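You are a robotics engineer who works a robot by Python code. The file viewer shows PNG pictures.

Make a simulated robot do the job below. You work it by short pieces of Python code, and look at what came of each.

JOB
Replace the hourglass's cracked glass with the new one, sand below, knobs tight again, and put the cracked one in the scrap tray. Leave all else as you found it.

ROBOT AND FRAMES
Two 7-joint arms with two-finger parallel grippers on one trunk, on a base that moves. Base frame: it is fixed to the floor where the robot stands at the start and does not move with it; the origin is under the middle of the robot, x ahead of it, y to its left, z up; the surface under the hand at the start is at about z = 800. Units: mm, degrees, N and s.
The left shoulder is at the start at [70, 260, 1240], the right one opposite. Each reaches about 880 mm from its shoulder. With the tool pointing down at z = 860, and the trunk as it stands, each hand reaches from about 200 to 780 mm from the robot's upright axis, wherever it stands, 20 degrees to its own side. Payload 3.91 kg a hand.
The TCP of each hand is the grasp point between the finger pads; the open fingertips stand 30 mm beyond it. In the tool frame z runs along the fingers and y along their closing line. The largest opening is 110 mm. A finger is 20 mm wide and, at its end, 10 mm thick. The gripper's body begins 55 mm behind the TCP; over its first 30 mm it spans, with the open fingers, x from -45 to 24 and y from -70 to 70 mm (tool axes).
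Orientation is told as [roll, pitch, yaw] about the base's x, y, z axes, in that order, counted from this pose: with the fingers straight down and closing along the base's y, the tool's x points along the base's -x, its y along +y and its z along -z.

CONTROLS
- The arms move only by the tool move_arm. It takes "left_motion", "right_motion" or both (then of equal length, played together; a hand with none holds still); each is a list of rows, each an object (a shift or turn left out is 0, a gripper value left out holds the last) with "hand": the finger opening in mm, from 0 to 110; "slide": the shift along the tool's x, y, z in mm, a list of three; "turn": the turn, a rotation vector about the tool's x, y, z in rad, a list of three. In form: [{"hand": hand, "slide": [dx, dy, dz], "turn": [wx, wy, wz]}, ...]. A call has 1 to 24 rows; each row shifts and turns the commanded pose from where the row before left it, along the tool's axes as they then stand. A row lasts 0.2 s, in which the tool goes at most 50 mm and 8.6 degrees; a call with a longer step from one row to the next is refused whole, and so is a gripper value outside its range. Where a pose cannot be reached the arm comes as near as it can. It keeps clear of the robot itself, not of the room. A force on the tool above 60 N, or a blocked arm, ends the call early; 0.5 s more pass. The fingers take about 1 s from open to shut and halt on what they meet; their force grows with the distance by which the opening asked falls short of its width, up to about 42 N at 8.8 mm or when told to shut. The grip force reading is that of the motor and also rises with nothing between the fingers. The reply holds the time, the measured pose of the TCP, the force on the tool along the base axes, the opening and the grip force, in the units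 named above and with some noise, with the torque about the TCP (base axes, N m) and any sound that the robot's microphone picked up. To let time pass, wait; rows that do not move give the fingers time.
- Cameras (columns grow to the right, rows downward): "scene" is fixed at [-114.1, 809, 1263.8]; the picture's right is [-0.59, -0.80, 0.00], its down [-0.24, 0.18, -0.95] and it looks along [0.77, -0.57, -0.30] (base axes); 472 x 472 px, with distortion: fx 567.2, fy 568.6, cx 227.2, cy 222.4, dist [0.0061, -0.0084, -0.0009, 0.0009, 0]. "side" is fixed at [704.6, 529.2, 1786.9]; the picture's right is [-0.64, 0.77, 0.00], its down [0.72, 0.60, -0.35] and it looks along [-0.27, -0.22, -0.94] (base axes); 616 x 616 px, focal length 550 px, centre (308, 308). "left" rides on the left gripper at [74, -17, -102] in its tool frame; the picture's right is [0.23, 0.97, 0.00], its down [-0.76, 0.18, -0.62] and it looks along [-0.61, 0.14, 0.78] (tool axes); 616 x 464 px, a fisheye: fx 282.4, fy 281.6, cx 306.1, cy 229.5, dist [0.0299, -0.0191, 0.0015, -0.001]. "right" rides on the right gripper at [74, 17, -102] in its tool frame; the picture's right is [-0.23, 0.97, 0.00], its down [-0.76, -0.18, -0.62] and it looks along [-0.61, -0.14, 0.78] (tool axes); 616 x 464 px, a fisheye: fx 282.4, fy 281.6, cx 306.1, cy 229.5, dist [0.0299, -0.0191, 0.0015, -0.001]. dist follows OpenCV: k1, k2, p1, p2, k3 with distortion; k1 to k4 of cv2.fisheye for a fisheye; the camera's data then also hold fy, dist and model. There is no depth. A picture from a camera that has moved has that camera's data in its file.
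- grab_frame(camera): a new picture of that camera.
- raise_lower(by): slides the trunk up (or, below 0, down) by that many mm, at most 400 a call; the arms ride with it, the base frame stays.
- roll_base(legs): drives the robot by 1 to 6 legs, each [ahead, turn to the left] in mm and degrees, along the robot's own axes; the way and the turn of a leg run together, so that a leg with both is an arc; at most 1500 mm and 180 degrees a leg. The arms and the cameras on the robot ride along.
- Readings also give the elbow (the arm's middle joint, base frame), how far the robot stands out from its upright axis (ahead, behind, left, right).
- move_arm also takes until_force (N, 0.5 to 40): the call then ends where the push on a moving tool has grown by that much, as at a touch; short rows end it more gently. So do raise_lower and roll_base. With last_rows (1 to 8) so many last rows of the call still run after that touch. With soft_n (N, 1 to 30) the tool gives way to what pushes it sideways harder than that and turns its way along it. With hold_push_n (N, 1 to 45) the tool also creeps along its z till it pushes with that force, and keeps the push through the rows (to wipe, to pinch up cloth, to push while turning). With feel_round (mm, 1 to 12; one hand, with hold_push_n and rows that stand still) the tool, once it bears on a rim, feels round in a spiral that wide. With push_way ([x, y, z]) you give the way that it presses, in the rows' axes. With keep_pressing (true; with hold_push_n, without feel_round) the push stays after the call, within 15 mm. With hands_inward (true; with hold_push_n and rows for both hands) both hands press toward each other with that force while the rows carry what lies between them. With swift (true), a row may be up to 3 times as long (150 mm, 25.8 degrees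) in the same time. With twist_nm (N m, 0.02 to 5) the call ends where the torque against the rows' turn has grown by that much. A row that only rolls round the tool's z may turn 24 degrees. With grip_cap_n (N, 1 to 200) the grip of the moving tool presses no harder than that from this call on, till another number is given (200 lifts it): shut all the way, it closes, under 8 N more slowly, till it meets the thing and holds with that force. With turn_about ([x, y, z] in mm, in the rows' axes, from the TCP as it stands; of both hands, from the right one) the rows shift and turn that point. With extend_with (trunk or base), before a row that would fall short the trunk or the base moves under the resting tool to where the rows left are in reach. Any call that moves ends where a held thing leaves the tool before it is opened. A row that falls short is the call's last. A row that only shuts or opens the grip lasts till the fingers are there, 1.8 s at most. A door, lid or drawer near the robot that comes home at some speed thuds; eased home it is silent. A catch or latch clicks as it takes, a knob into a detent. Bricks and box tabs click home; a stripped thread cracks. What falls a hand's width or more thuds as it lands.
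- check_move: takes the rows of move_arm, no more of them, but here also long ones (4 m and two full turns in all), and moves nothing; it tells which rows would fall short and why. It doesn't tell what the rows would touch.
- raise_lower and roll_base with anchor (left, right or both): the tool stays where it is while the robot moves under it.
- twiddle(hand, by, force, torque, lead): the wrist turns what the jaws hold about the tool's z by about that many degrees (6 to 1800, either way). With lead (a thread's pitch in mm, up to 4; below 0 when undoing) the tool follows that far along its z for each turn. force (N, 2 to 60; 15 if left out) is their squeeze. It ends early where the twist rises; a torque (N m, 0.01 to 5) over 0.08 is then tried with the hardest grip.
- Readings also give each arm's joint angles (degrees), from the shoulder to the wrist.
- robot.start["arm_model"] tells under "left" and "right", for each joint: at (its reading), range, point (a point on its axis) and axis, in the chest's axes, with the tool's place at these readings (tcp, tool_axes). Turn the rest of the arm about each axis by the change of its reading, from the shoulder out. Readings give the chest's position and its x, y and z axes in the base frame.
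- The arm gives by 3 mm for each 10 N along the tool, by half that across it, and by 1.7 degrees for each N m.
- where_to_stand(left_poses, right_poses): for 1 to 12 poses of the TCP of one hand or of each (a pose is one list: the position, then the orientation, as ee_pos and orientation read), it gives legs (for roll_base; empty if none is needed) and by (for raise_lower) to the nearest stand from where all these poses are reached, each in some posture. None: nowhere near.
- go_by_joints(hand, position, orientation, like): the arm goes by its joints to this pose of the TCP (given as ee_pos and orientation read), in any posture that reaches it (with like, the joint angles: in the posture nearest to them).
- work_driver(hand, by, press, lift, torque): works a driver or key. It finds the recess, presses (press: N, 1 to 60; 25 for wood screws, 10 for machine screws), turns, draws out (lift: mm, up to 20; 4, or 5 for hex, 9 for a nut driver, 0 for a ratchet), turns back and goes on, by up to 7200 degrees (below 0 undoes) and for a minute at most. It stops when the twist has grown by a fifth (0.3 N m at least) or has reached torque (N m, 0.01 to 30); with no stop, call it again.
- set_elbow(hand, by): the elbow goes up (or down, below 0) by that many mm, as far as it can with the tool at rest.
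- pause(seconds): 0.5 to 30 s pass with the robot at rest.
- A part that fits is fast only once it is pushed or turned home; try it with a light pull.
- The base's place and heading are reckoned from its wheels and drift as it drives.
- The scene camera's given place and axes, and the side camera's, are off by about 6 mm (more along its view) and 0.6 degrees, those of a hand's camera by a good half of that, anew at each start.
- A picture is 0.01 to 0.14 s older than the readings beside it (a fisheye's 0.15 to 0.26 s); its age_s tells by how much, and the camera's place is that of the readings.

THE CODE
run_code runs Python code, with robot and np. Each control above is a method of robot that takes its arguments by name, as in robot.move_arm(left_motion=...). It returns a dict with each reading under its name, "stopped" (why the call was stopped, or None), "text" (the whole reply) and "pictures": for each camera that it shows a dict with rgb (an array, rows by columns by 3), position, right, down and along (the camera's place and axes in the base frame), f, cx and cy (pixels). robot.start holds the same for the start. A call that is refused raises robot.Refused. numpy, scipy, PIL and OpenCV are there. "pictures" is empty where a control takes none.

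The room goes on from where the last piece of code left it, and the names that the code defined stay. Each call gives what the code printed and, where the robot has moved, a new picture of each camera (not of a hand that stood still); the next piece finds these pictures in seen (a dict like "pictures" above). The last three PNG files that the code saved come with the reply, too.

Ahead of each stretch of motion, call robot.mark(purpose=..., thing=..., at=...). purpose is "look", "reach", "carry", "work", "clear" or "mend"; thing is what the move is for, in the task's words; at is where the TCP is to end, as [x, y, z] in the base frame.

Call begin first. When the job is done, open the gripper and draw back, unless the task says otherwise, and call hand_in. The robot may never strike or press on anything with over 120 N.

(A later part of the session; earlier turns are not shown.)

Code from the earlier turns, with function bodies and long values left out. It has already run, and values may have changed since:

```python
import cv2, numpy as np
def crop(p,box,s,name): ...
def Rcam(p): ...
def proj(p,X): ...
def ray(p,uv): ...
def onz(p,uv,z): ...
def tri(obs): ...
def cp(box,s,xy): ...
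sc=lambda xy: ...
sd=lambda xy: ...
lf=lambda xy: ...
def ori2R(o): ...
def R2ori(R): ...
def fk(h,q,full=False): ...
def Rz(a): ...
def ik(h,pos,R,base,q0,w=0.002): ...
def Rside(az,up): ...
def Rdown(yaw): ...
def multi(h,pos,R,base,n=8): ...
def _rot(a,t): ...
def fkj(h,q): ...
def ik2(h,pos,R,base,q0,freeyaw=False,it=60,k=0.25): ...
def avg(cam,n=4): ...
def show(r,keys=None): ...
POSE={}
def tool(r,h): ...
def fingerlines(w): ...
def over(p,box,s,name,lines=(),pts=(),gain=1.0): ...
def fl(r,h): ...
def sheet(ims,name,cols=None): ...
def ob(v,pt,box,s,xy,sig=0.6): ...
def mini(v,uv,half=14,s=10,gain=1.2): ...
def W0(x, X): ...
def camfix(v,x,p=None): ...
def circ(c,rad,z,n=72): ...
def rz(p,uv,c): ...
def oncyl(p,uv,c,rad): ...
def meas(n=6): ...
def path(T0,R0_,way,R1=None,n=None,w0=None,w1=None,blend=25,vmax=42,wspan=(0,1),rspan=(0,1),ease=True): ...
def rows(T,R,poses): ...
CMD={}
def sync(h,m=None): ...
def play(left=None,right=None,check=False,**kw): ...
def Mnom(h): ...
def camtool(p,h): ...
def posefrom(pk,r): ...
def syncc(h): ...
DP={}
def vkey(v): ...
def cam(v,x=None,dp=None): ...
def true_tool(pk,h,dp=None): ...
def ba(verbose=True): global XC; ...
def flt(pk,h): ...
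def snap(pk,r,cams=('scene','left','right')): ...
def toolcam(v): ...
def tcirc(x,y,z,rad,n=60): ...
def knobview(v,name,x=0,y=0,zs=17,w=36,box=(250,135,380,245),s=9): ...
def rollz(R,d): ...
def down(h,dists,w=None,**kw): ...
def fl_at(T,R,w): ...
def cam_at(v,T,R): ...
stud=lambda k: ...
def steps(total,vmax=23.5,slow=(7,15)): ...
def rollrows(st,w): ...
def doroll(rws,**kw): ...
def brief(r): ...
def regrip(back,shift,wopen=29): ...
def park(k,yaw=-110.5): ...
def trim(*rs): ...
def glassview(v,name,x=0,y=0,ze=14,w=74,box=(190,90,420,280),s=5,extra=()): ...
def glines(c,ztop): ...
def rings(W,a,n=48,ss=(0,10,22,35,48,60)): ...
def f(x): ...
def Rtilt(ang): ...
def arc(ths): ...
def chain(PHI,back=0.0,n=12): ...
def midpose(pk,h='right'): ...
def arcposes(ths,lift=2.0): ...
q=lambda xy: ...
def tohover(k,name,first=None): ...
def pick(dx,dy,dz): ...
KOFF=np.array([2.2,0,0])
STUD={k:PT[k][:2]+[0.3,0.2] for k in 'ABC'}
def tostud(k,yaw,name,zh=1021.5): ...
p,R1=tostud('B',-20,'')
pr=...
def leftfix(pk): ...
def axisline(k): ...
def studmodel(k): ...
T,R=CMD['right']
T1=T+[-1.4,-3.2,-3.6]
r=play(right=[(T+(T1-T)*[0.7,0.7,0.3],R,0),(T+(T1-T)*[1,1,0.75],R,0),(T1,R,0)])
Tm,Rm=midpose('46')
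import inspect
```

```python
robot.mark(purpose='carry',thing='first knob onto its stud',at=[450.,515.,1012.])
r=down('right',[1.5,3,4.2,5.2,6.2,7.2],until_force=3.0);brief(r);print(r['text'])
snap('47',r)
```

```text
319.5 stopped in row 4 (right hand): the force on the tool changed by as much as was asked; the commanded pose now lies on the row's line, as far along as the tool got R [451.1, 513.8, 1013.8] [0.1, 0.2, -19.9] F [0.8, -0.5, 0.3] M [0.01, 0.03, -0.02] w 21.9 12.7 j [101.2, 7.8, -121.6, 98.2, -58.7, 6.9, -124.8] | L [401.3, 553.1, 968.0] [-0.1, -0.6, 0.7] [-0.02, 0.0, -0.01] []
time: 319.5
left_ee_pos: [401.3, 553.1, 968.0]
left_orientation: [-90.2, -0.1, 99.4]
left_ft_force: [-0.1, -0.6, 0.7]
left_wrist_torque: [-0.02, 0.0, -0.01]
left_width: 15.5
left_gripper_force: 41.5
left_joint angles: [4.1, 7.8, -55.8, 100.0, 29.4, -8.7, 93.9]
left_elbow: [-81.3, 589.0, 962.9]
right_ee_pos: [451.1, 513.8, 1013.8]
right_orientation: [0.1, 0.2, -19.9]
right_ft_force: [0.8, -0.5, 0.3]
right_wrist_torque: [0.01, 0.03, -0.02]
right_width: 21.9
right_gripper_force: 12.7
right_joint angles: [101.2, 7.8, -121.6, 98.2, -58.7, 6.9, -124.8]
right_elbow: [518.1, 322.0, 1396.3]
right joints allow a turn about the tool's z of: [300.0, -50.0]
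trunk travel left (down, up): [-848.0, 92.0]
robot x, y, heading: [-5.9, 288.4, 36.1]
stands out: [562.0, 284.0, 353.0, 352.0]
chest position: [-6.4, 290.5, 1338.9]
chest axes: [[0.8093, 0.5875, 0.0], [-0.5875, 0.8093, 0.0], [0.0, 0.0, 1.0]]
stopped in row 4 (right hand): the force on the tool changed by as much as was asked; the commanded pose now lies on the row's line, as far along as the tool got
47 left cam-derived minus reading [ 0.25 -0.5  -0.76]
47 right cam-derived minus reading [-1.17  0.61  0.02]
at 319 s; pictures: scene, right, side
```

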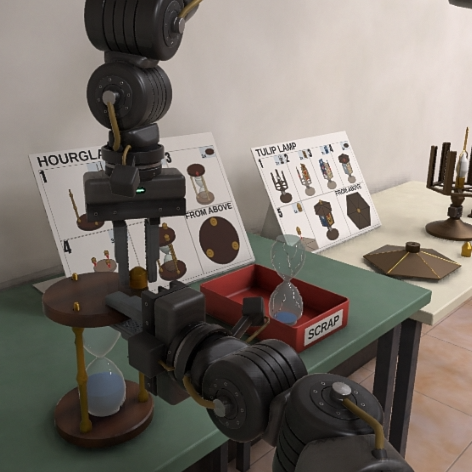

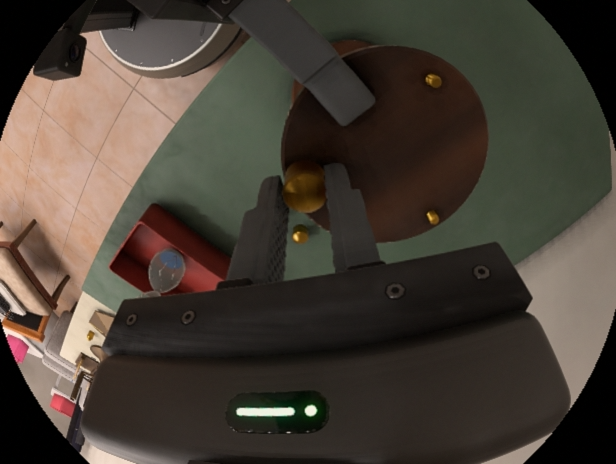

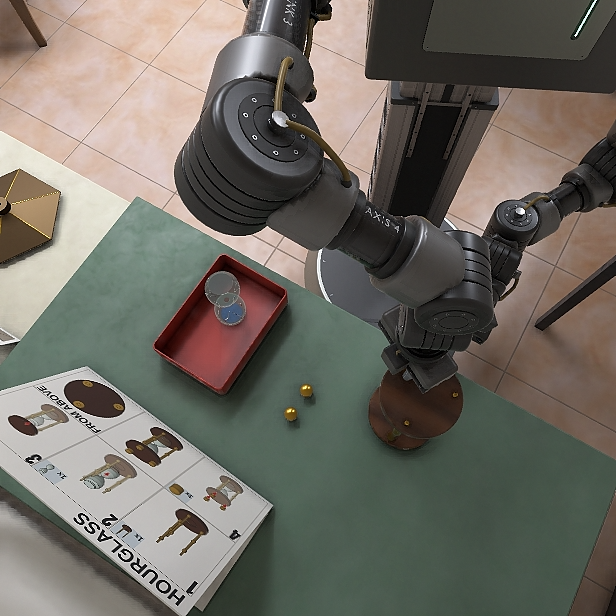

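```python
leftfix('47')
```

```text
at 319 s; pictures: none, as the robot has not moved
```

```python
def seatlines(k,c=None):
    c=STUD[k] if c is None else c
    return [circ(c,11,976,36),circ(c,11,992,36),np.array([np.r_[c,976],np.r_[c,999]])]
a=over(cam('left47'),(235,45,340,150),7,None,seatlines('B'),gain=1.5)
b=over(cam('scene47'),(110,240,165,300),12,None,seatlines('B'),gain=1.5)
sheet([a,b],'a.png')
knobview('right47','b.png',x=2.2,zs=17.7,w=22)
```

```text
at 319 s; pictures: a.png, b.png
```

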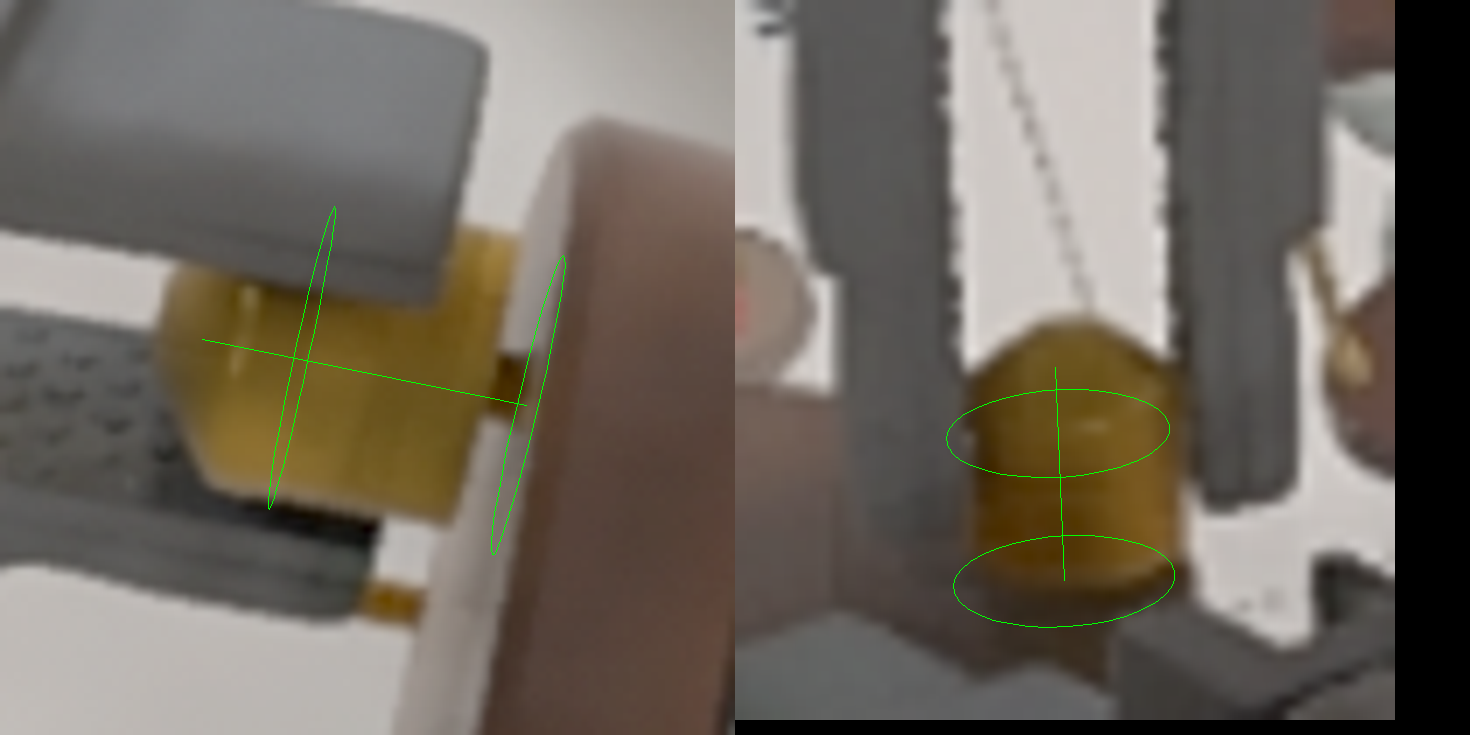

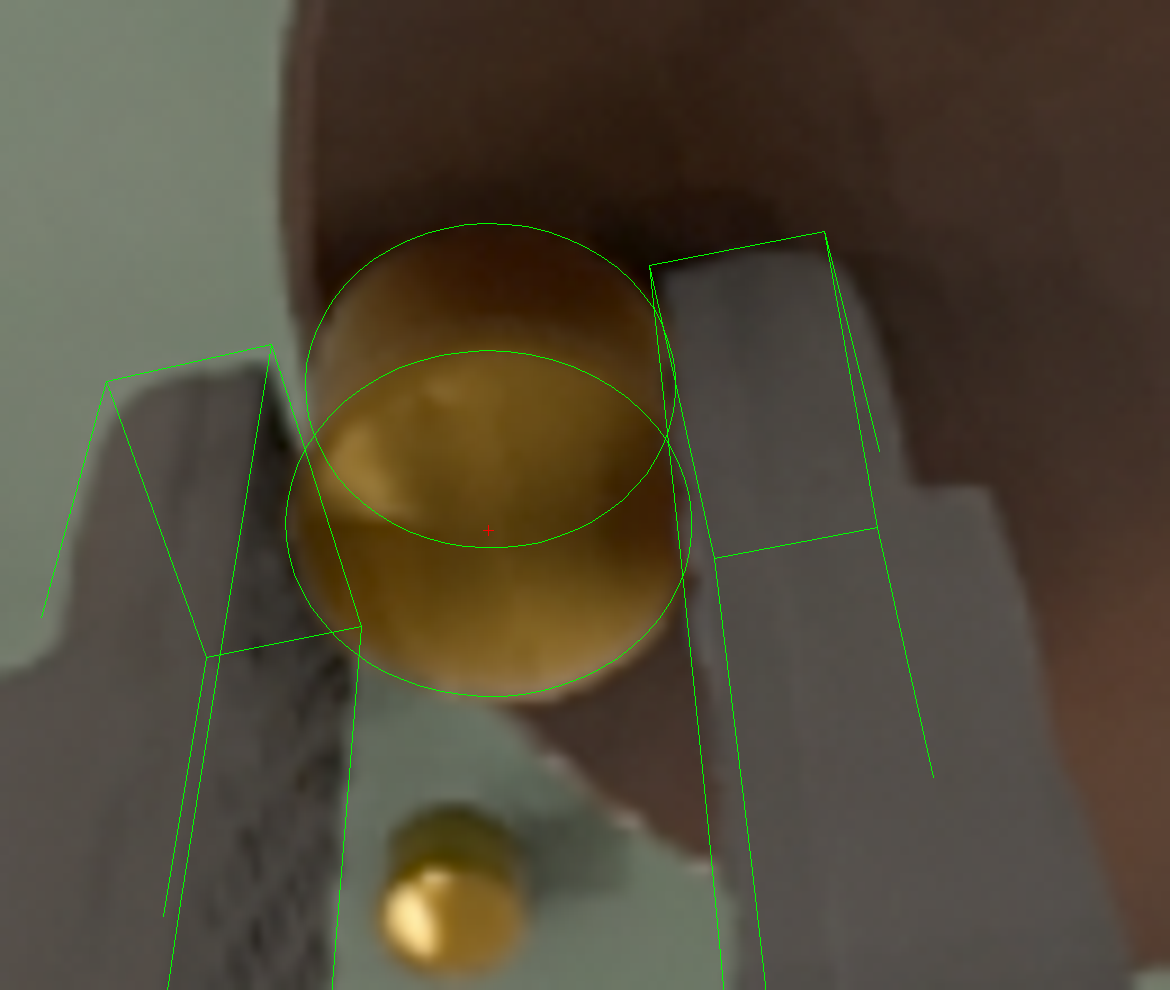

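```python
sync('right',r)
T,R=CMD['right']
robot.mark(purpose='work',thing='first knob (screw on)',at=[448.9,514.6,1010.])
st=steps(282)
try:
    r=robot.move_arm(right_motion=rollrows(st,0),turn_about=[2.2,0,0],hold_push_n=3,twist_nm=0.15)
    print(r['text'])
    snap('48',r)
except robot.Refused as e:
    print('refused',e)
```

```text
time: 322.9
left_ee_pos: [401.3, 553.1, 968.0]
left_orientation: [-90.2, -0.1, 99.4]
left_ft_force: [0.2, 0.1, 1.0]
left_wrist_torque: [-0.02, -0.01, 0.02]
left_width: 15.5
left_gripper_force: 41.1
left_joint angles: [4.1, 7.8, -55.8, 100.1, 29.4, -8.7, 93.9]
left_elbow: [-81.3, 589.0, 962.9]
right_ee_pos: [449.1, 517.1, 1013.5]
right_orientation: [0.1, 0.1, 57.9]
right_ft_force: [0.7, -0.4, 0.2]
right_wrist_torque: [0.0, -0.04, 0.05]
right_width: 21.9
right_gripper_force: 12.5
right_joint angles: [85.1, 12.0, -94.5, 93.1, -84.8, -5.0, 149.3]
right_elbow: [533.1, 300.2, 1304.3]
right joints allow a turn about the tool's z of: [20.0, -340.0]
trunk travel left (down, up): [-848.0, 92.0]
robot x, y, heading: [-5.9, 288.4, 36.1]
stands out: [559.0, 284.0, 354.0, 369.0]
chest position: [-6.2, 290.5, 1338.9]
chest axes: [[0.8093, 0.5874, -0.0002], [-0.5874, 0.8093, 0.0001], [0.0002, 0.0, 1.0]]
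48 left cam-derived minus reading [ 0.2  -0.44 -0.75]
48 right cam-derived minus reading [-0.14  1.25 -1.29]
at 323 s; pictures: scene, right, side
```

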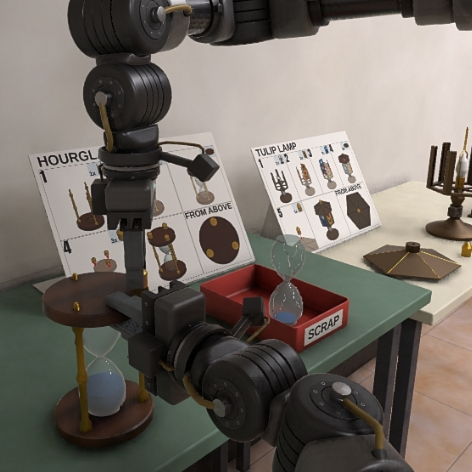

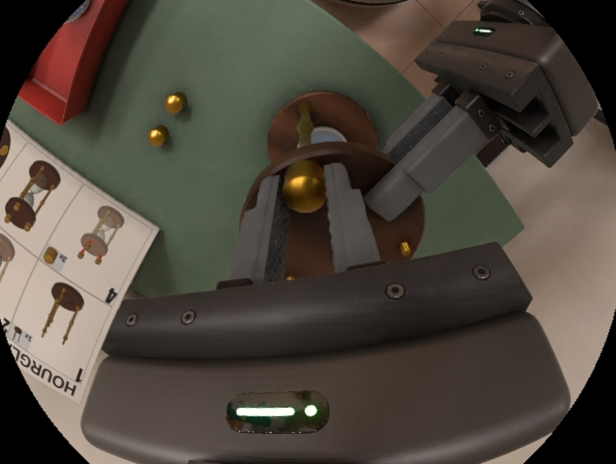

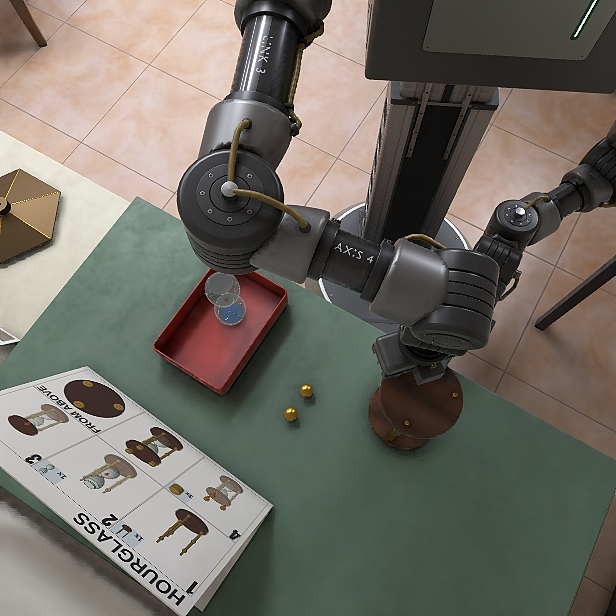

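```python
leftfix('48')
a=over(cam('left47'),(270,70,330,130),12,None,seatlines('B'),gain=1.5)
b=over(cam('left48'),(270,70,330,130),12,None,seatlines('B'),gain=1.5)
sheet([a,b],'a.png')
knobview('right48','b.png',x=2.2,zs=17.7,w=22)
```

```text
at 323 s; pictures: a.png, b.png
```

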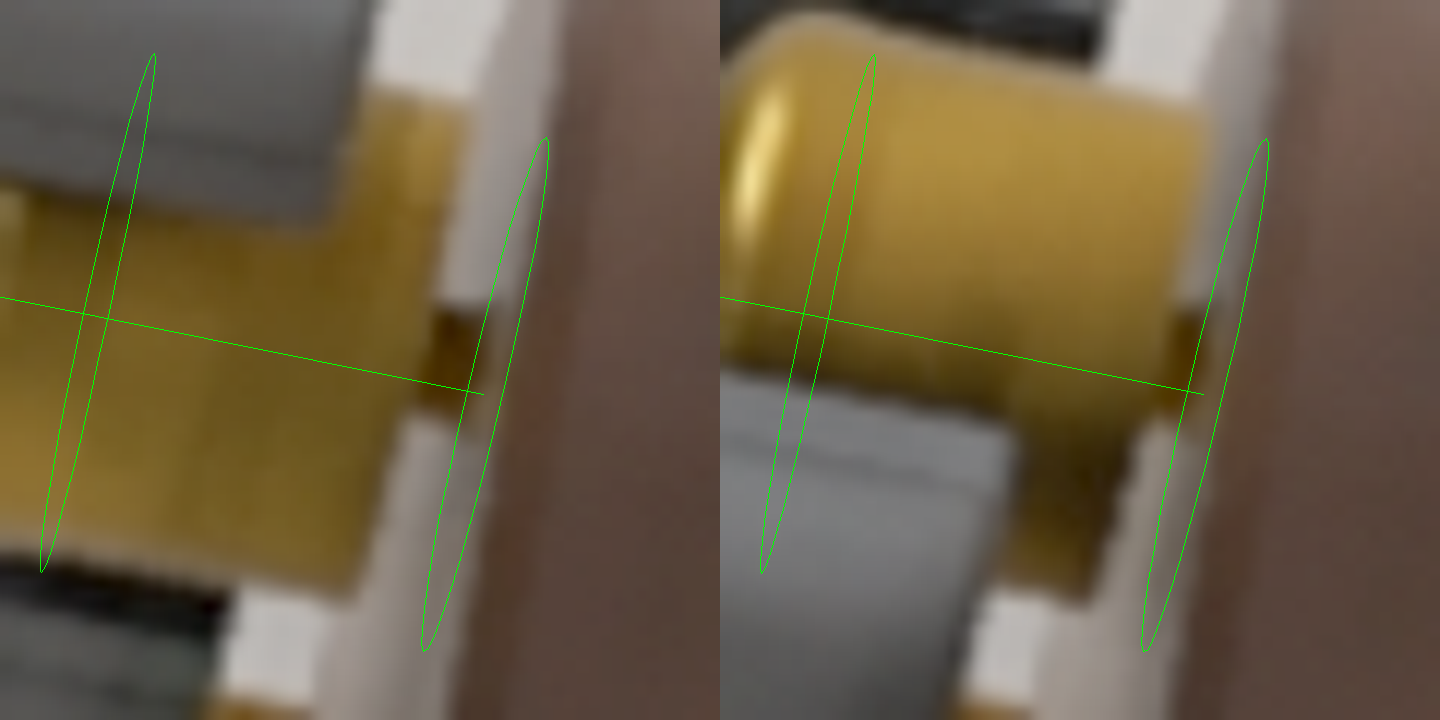

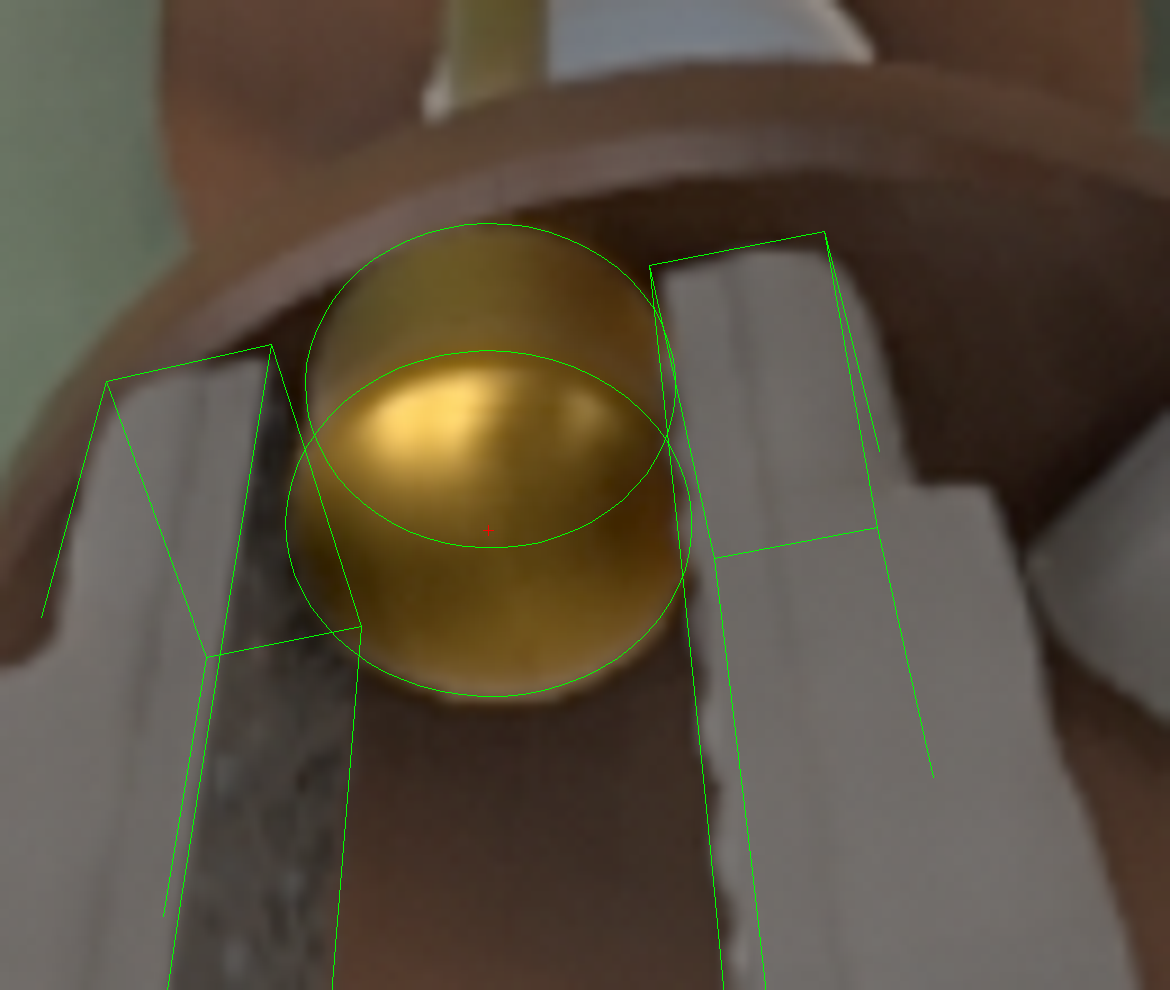

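```python
sync('right',r)
print(CMD['right'][0],R2ori(CMD['right'][1]))
r=regrip(-290,[-0.9,-2.0,-0.8]);brief(r)
r2=doroll(rollrows(steps(297),0),twist_nm=0.15);brief(r2)
if not r2['stopped']:
    d=trim(r,r2);print('trim',d)
    r=regrip(-297,[d[0],d[1],-0.8]);brief(r)
    r2=doroll(rollrows(steps(297),0),twist_nm=0.15);brief(r2)
r=r2
snap('49',r);leftfix('49')
a=over(cam('left48'),(270,70,330,130),12,None,seatlines('B'),gain=1.5)
b=over(cam('left49'),(270,70,330,130),12,None,seatlines('B'),gain=1.5)
sheet([a,b],'a.png')
knobview('right49','b.png',x=0,zs=17.7,w=22)
```

```text
[ 449.1  517.1 1013.5] [ 0.1  0.1 57.9]
327.5 None R [448.6, 515.1, 1012.1] [-0.1, 0.0, -12.1] F [1.5, 2.0, -0.1] M [-0.01, 0.02, 0.02] w 21.4 12.2 j [104.5, 5.5, -127.1, 99.2, -52.8, 8.9, -130.0] | L [401.2, 553.1, 968.0] [-0.8, -1.7, 2.0] [0.03, 0.0, -0.06] []
330.9 None R [448.8, 513.7, 1011.3] [-0.1, 0.0, 50.8] F [-0.7, 0.7, -0.1] M [0.0, -0.03, 0.01] w 21.4 13.0 j [92.7, 10.9, -107.4, 96.1, -73.0, 0.8, 160.0] | L [401.3, 552.7, 968.0] [0.6, -1.8, 0.8] [-0.02, 0.0, -0.12] []
trim [0. 0.]
335.9 None R [446.7, 514.8, 1010.0] [-0.1, 0.1, -12.0] F [-0.3, 0.6, -0.4] M [0.0, 0.06, 0.0] w 21.9 11.9 j [104.8, 5.1, -127.9, 99.3, -51.8, 9.2, -129.7] | L [401.2, 552.8, 968.0] [0.0, -1.5, 0.6] [-0.03, 0.02, -0.11] []
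339.3 None R [447.2, 514.4, 1009.6] [-0.2, 0.4, 50.4] F [-3.1, -1.5, 0.9] M [-0.04, 0.03, 0.02] w 21.9 12.3 j [92.3, 10.7, -107.5, 95.4, -73.2, 1.0, 159.9] | L [401.3, 552.7, 968.3] [1.6, -1.4, 1.9] [-0.14, -0.04, -0.08] []
49 left cam-derived minus reading [ 0.21 -0.46 -0.7 ]
49 right cam-derived minus reading [-0.14  1.65  1.3 ]
at 339 s; pictures: scene, right, side, a.png, b.png
```

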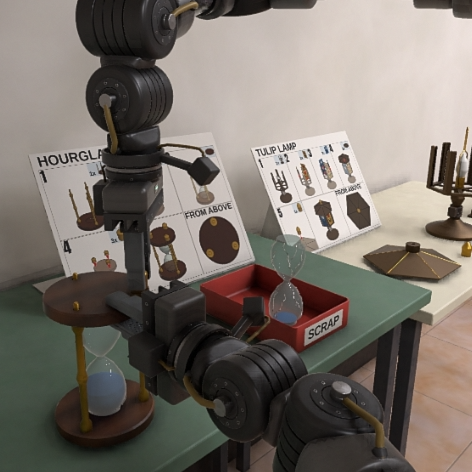

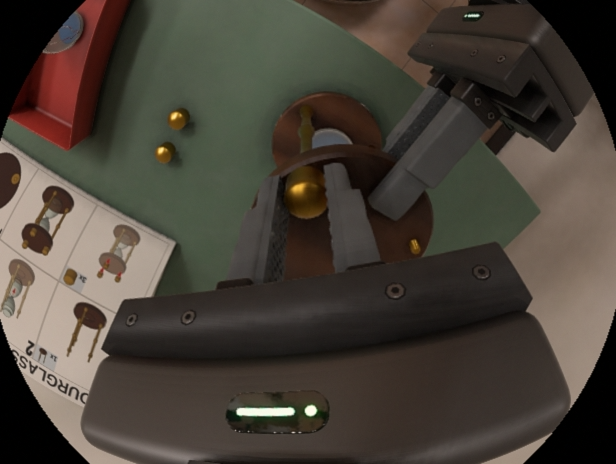

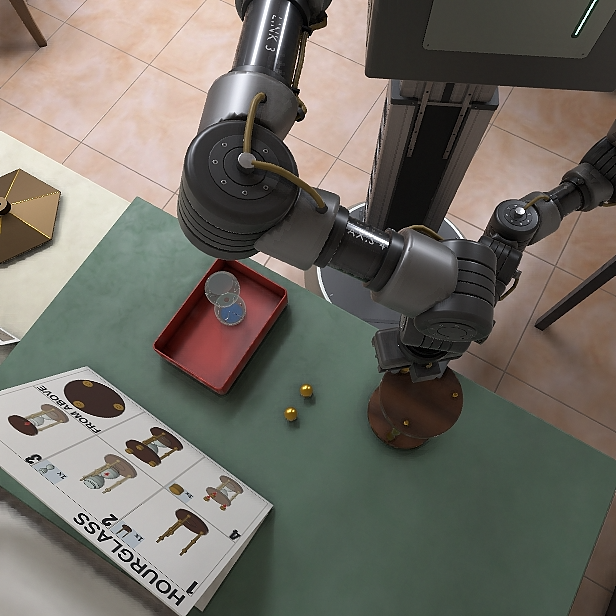

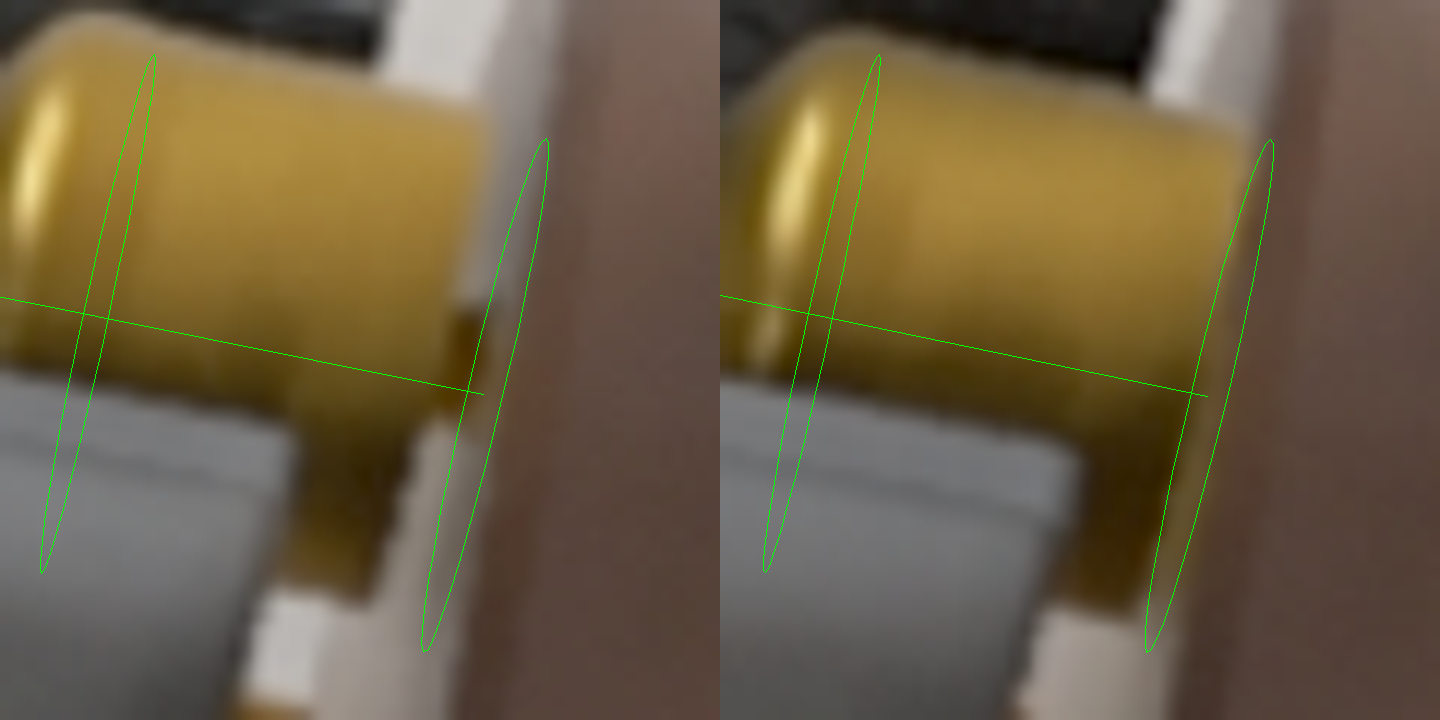

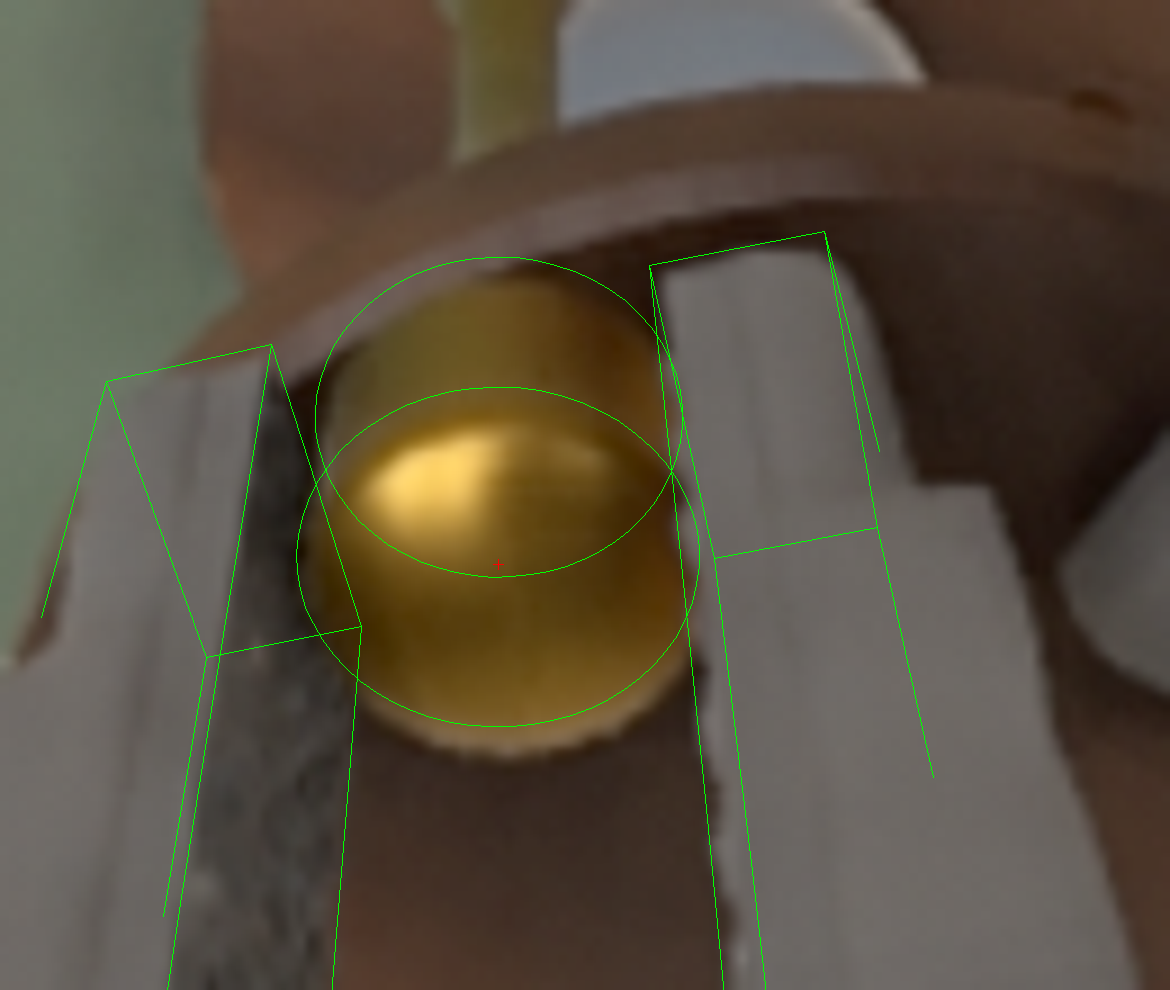

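```python
r=regrip(-297,[0,0,0.0]);brief(r)
st=[7,15]+[23]*6+[16,12]+[9]*12
print(sum(st))
r=doroll(rollrows(st,0),twist_nm=0.15);brief(r);print(r['text'])
snap('50',r);leftfix('50')
a=over(cam('left49'),(270,70,330,130),12,None,seatlines('B'),gain=1.5)
b=over(cam('left50'),(270,70,330,130),12,None,seatlines('B'),gain=1.5)
sheet([a,b],'a.png')
```

```text
344.4 None R [447.2, 513.9, 1010.9] [-0.1, 0.1, -12.1] F [1.6, -1.3, 0.1] M [-0.08, 0.02, 0.04] w 21.6 12.5 j [104.2, 5.5, -127.3, 99.1, -52.5, 8.8, -130.2] | L [401.1, 552.7, 968.1] [-2.0, -0.9, 1.0] [0.02, 0.07, -0.16] []
296
350.9 None R [448.3, 515.4, 1009.8] [-0.2, 0.3, 51.8] F [2.6, 0.1, -0.1] M [-0.03, -0.05, 0.11] w 21.6 13.3 j [92.8, 10.6, -108.0, 95.6, -72.6, 1.2, 158.8] | L [401.0, 552.8, 968.1] [-1.7, -1.5, 0.2] [-0.05, 0.04, -0.25] []
time: 350.9
left_ee_pos: [401.0, 552.8, 968.1]
left_orientation: [-90.1, 0.0, 99.0]
left_ft_force: [-1.7, -1.5, 0.2]
left_wrist_torque: [-0.05, 0.04, -0.25]
left_width: 15.5
left_gripper_force: 42.1
left_joint angles: [4.2, 8.1, -56.0, 100.2, 29.1, -8.9, 94.2]
left_elbow: [-82.0, 591.5, 963.1]
right_ee_pos: [448.3, 515.4, 1009.8]
right_orientation: [-0.2, 0.3, 51.8]
right_ft_force: [2.6, 0.1, -0.1]
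right_wrist_torque: [-0.03, -0.05, 0.11]
right_width: 21.6
right_gripper_force: 13.3
right_joint angles: [92.8, 10.6, -108.0, 95.6, -72.6, 1.2, 158.8]
right_elbow: [534.1, 307.8, 1346.7]
right joints allow a turn about the tool's z of: [10.0, -340.0]
trunk travel left (down, up): [-848.0, 92.0]
robot x, y, heading: [-5.9, 288.4, 36.1]
stands out: [549.0, 284.0, 355.0, 367.0]
chest position: [-6.7, 289.1, 1338.1]
chest axes: [[0.8093, 0.5874, 0.0], [-0.5874, 0.8093, 0.0001], [0.0001, -0.0001, 1.0]]
50 left cam-derived minus reading [0.16 1.37 0.17]
50 right cam-derived minus reading [ 0.25  0.23 -0.12]
at 351 s; pictures: scene, side, a.png
```

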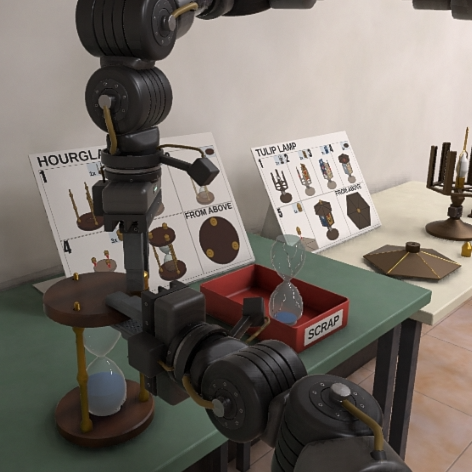

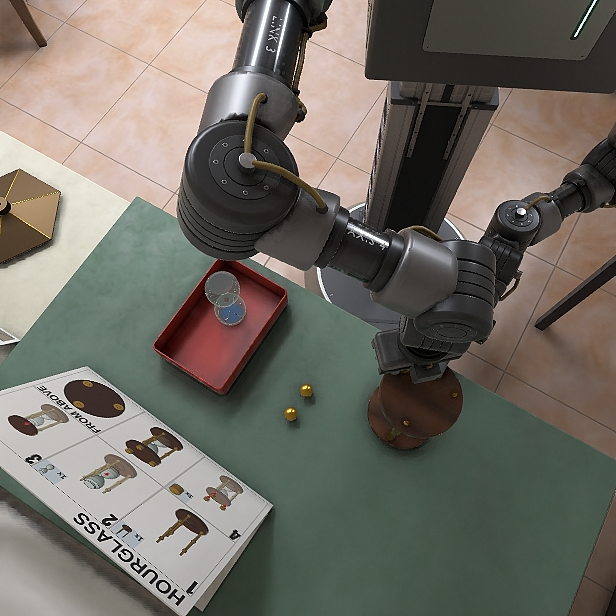

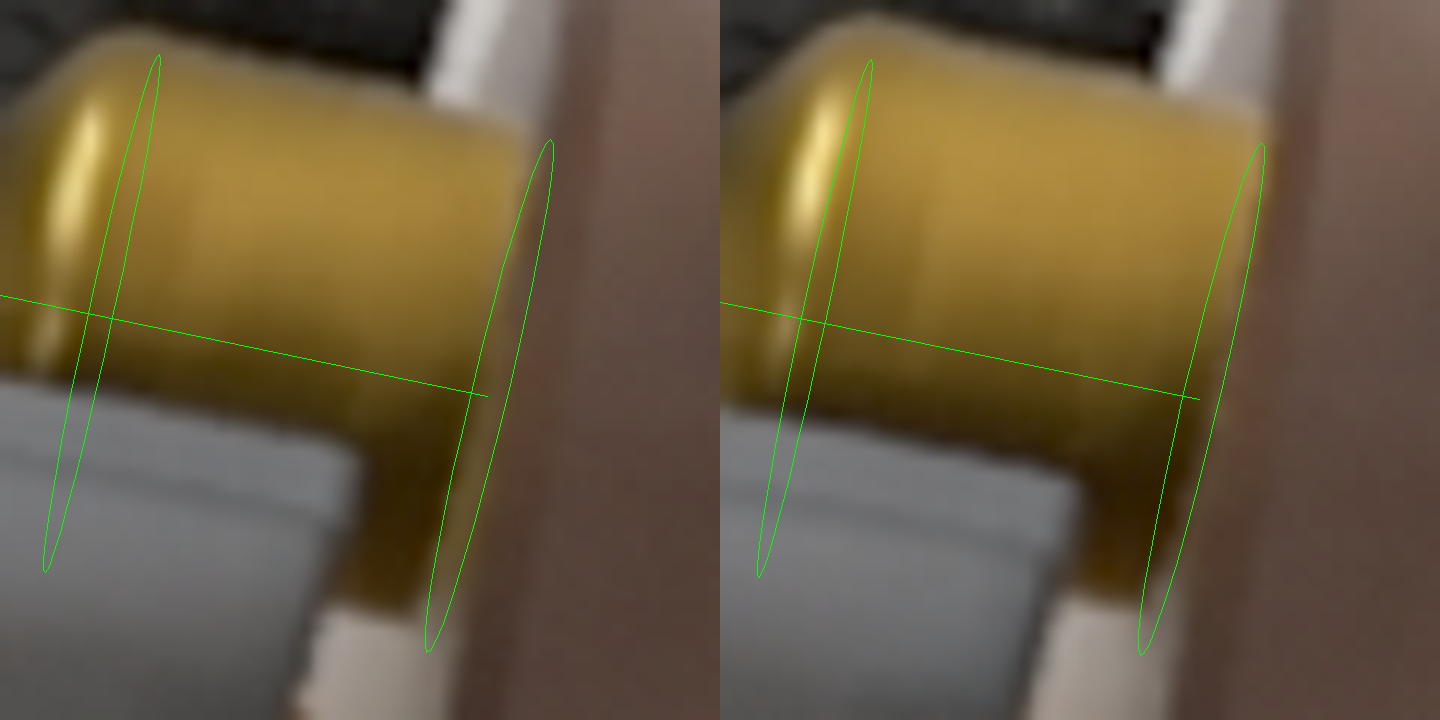

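```python
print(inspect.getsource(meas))
def meanFT(n=8):
    ms=[meas() for _ in range(n)]
    out={k:np.round(np.mean([m[k] for m in ms],0),3) for k in ('right_ft_force','right_wrist_torque','left_ft_force','left_wrist_torque','right_ee_pos','right_orientation')}
    print(ms[-1]['time'],out);return out
meanFT()
```

```text
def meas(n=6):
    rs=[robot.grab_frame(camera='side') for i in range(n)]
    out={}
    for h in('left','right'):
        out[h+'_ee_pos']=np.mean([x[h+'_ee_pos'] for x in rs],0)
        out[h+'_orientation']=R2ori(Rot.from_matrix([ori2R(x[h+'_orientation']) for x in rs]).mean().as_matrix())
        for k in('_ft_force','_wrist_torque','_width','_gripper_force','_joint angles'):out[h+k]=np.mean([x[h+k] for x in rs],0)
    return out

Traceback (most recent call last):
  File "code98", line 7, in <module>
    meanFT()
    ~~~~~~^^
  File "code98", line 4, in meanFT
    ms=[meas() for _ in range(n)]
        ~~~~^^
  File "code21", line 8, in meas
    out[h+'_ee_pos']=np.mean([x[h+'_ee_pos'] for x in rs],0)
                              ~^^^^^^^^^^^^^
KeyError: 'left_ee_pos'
at 351 s; pictures: none, as the robot has not moved
```

```python
r=robot.pause(seconds=0.5);print(r['text'])
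```

```text
time: 351.4
left_ee_pos: [401.1, 552.7, 968.0]
left_orientation: [-90.1, 0.0, 99.0]
left_ft_force: [-1.6, -0.5, 1.7]
left_mean force: [-1.65, -0.65, 0.72]
left_wrist_torque: [-0.03, 0.1, -0.24]
left_width: 15.5
left_gripper_force: 42.0
left_joint angles: [4.2, 8.1, -56.0, 100.2, 29.1, -8.9, 94.2]
left_elbow: [-82.0, 591.5, 963.1]
right_ee_pos: [448.4, 515.3, 1009.7]
right_orientation: [-0.1, 0.3, 51.8]
right_ft_force: [2.2, -0.4, 0.9]
right_mean force: [2.74, -0.83, 0.78]
right_wrist_torque: [-0.05, -0.05, 0.06]
right_width: 21.5
right_gripper_force: 13.4
right_joint angles: [92.8, 10.7, -107.9, 95.6, -72.6, 1.1, 158.8]
right_elbow: [534.1, 307.8, 1346.7]
trunk travel left (down, up): [-848.0, 92.0]
robot x, y, heading: [-5.9, 288.4, 36.1]
stands out: [549.0, 284.0, 355.0, 367.0]
chest position: [-6.6, 288.9, 1338.2]
chest axes: [[0.8093, 0.5874, 0.0], [-0.5874, 0.8093, 0.0003], [0.0002, -0.0002, 1.0]]
at 351 s; pictures: scene, side
```

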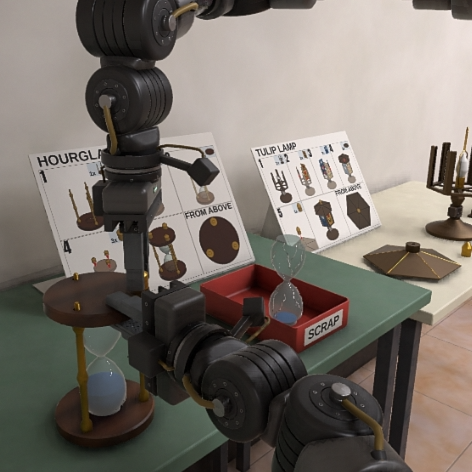

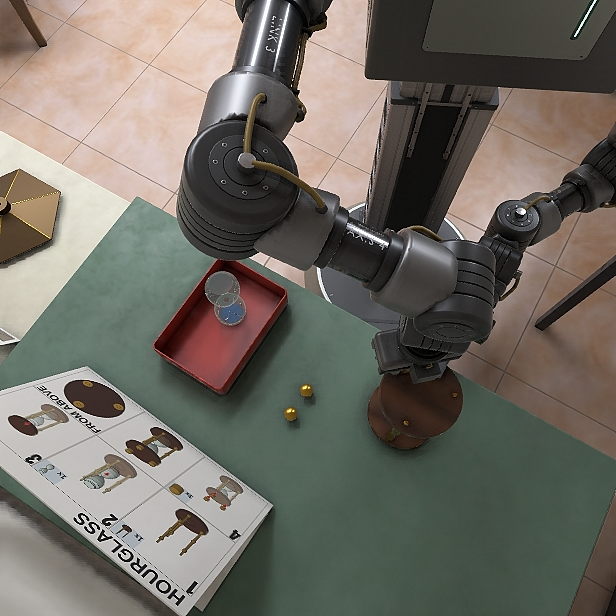

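```python
T,R=CMD['right']
rws=[{'hand':29.}]+rollrows(steps(-80),29)+[{'hand':0.}]
r=doroll(rws,grip_cap_n=32);brief(r)
r=doroll(rollrows([4]*18,0),twist_nm=0.18);brief(r);print(r['text'].split('\n')[-1])
```

```text
354.1 None R [449.8, 514.3, 1010.3] [0.0, 0.1, 132.1] F [1.7, -1.1, 1.4] M [-0.04, 0.03, 0.02] w 21.4 28.3 j [98.5, 8.9, -117.1, 97.7, -63.4, 5.0, 81.9] | L [401.2, 552.7, 968.0] [-2.0, -1.3, 0.7] [0.0, -0.03, -0.09] []
356.2 stopped in row 5 (right hand): the torque grew by the amount asked; the commanded pose is now the measured one R [446.9, 515.8, 1010.6] [0.0, -0.1, 114.8] F [0.2, -1.3, -0.6] M [0.04, -0.14, -0.09] w 21.2 28.1 j [96.9, 9.2, -115.3, 97.1, -65.1, 3.9, 98.3] | L [401.1, 552.7, 968.0] [0.0, -1.0, 0.5] [-0.07, 0.06, -0.1] []
stopped in row 5 (right hand): the torque grew by the amount asked; the commanded pose is now the measured one
at 356 s; pictures: scene, right, side
```

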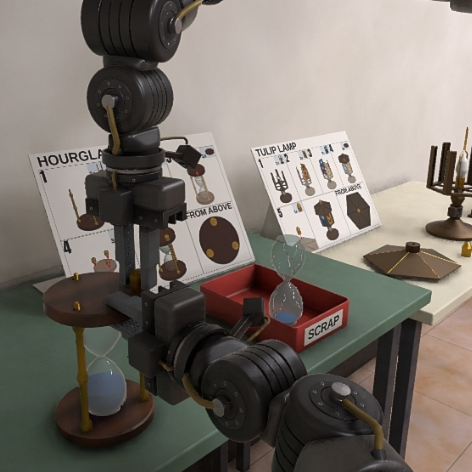

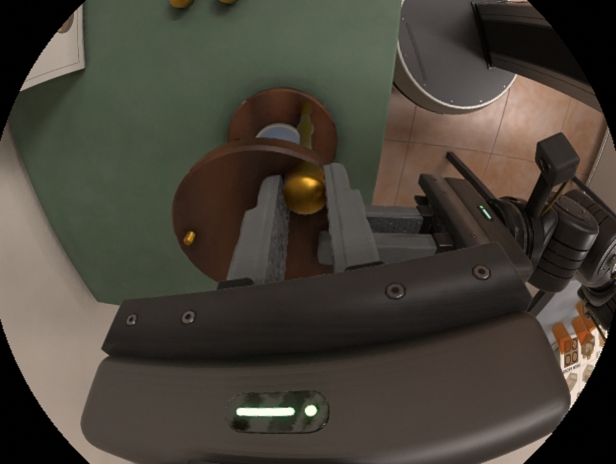

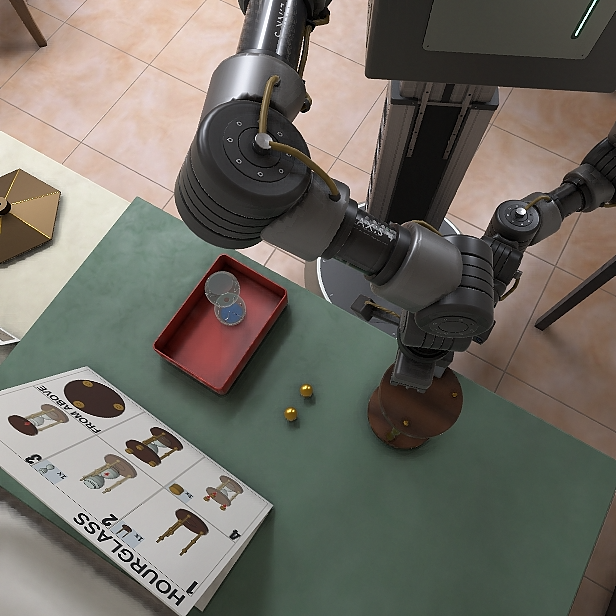

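```python
sync('right',r)
r=doroll(rollrows([3,3,2],0));brief(r)
snap('51',r);leftfix('51')
a=over(cam('left50'),(235,45,340,150),7,None,seatlines('B'),gain=1.5)
b=over(cam('left51'),(235,45,340,150),7,None,seatlines('B'),gain=1.5)
sheet([a,b],'a.png')
```

```text
357.1 None R [446.9, 515.9, 1010.6] [0.0, 0.0, 107.7] F [-2.2, -2.6, 0.4] M [-0.04, 0.03, 0.19] w 21.2 27.6 j [96.3, 9.4, -114.2, 96.9, -66.3, 3.4, 105.1] | L [401.1, 552.8, 968.0] [0.7, 2.1, 0.2] [0.0, 0.0, -0.12] []
51 left cam-derived minus reading [0.07 1.25 0.28]
51 right cam-derived minus reading [-0.58  1.35 -0.76]
at 357 s; pictures: scene, right, side, a.png
```

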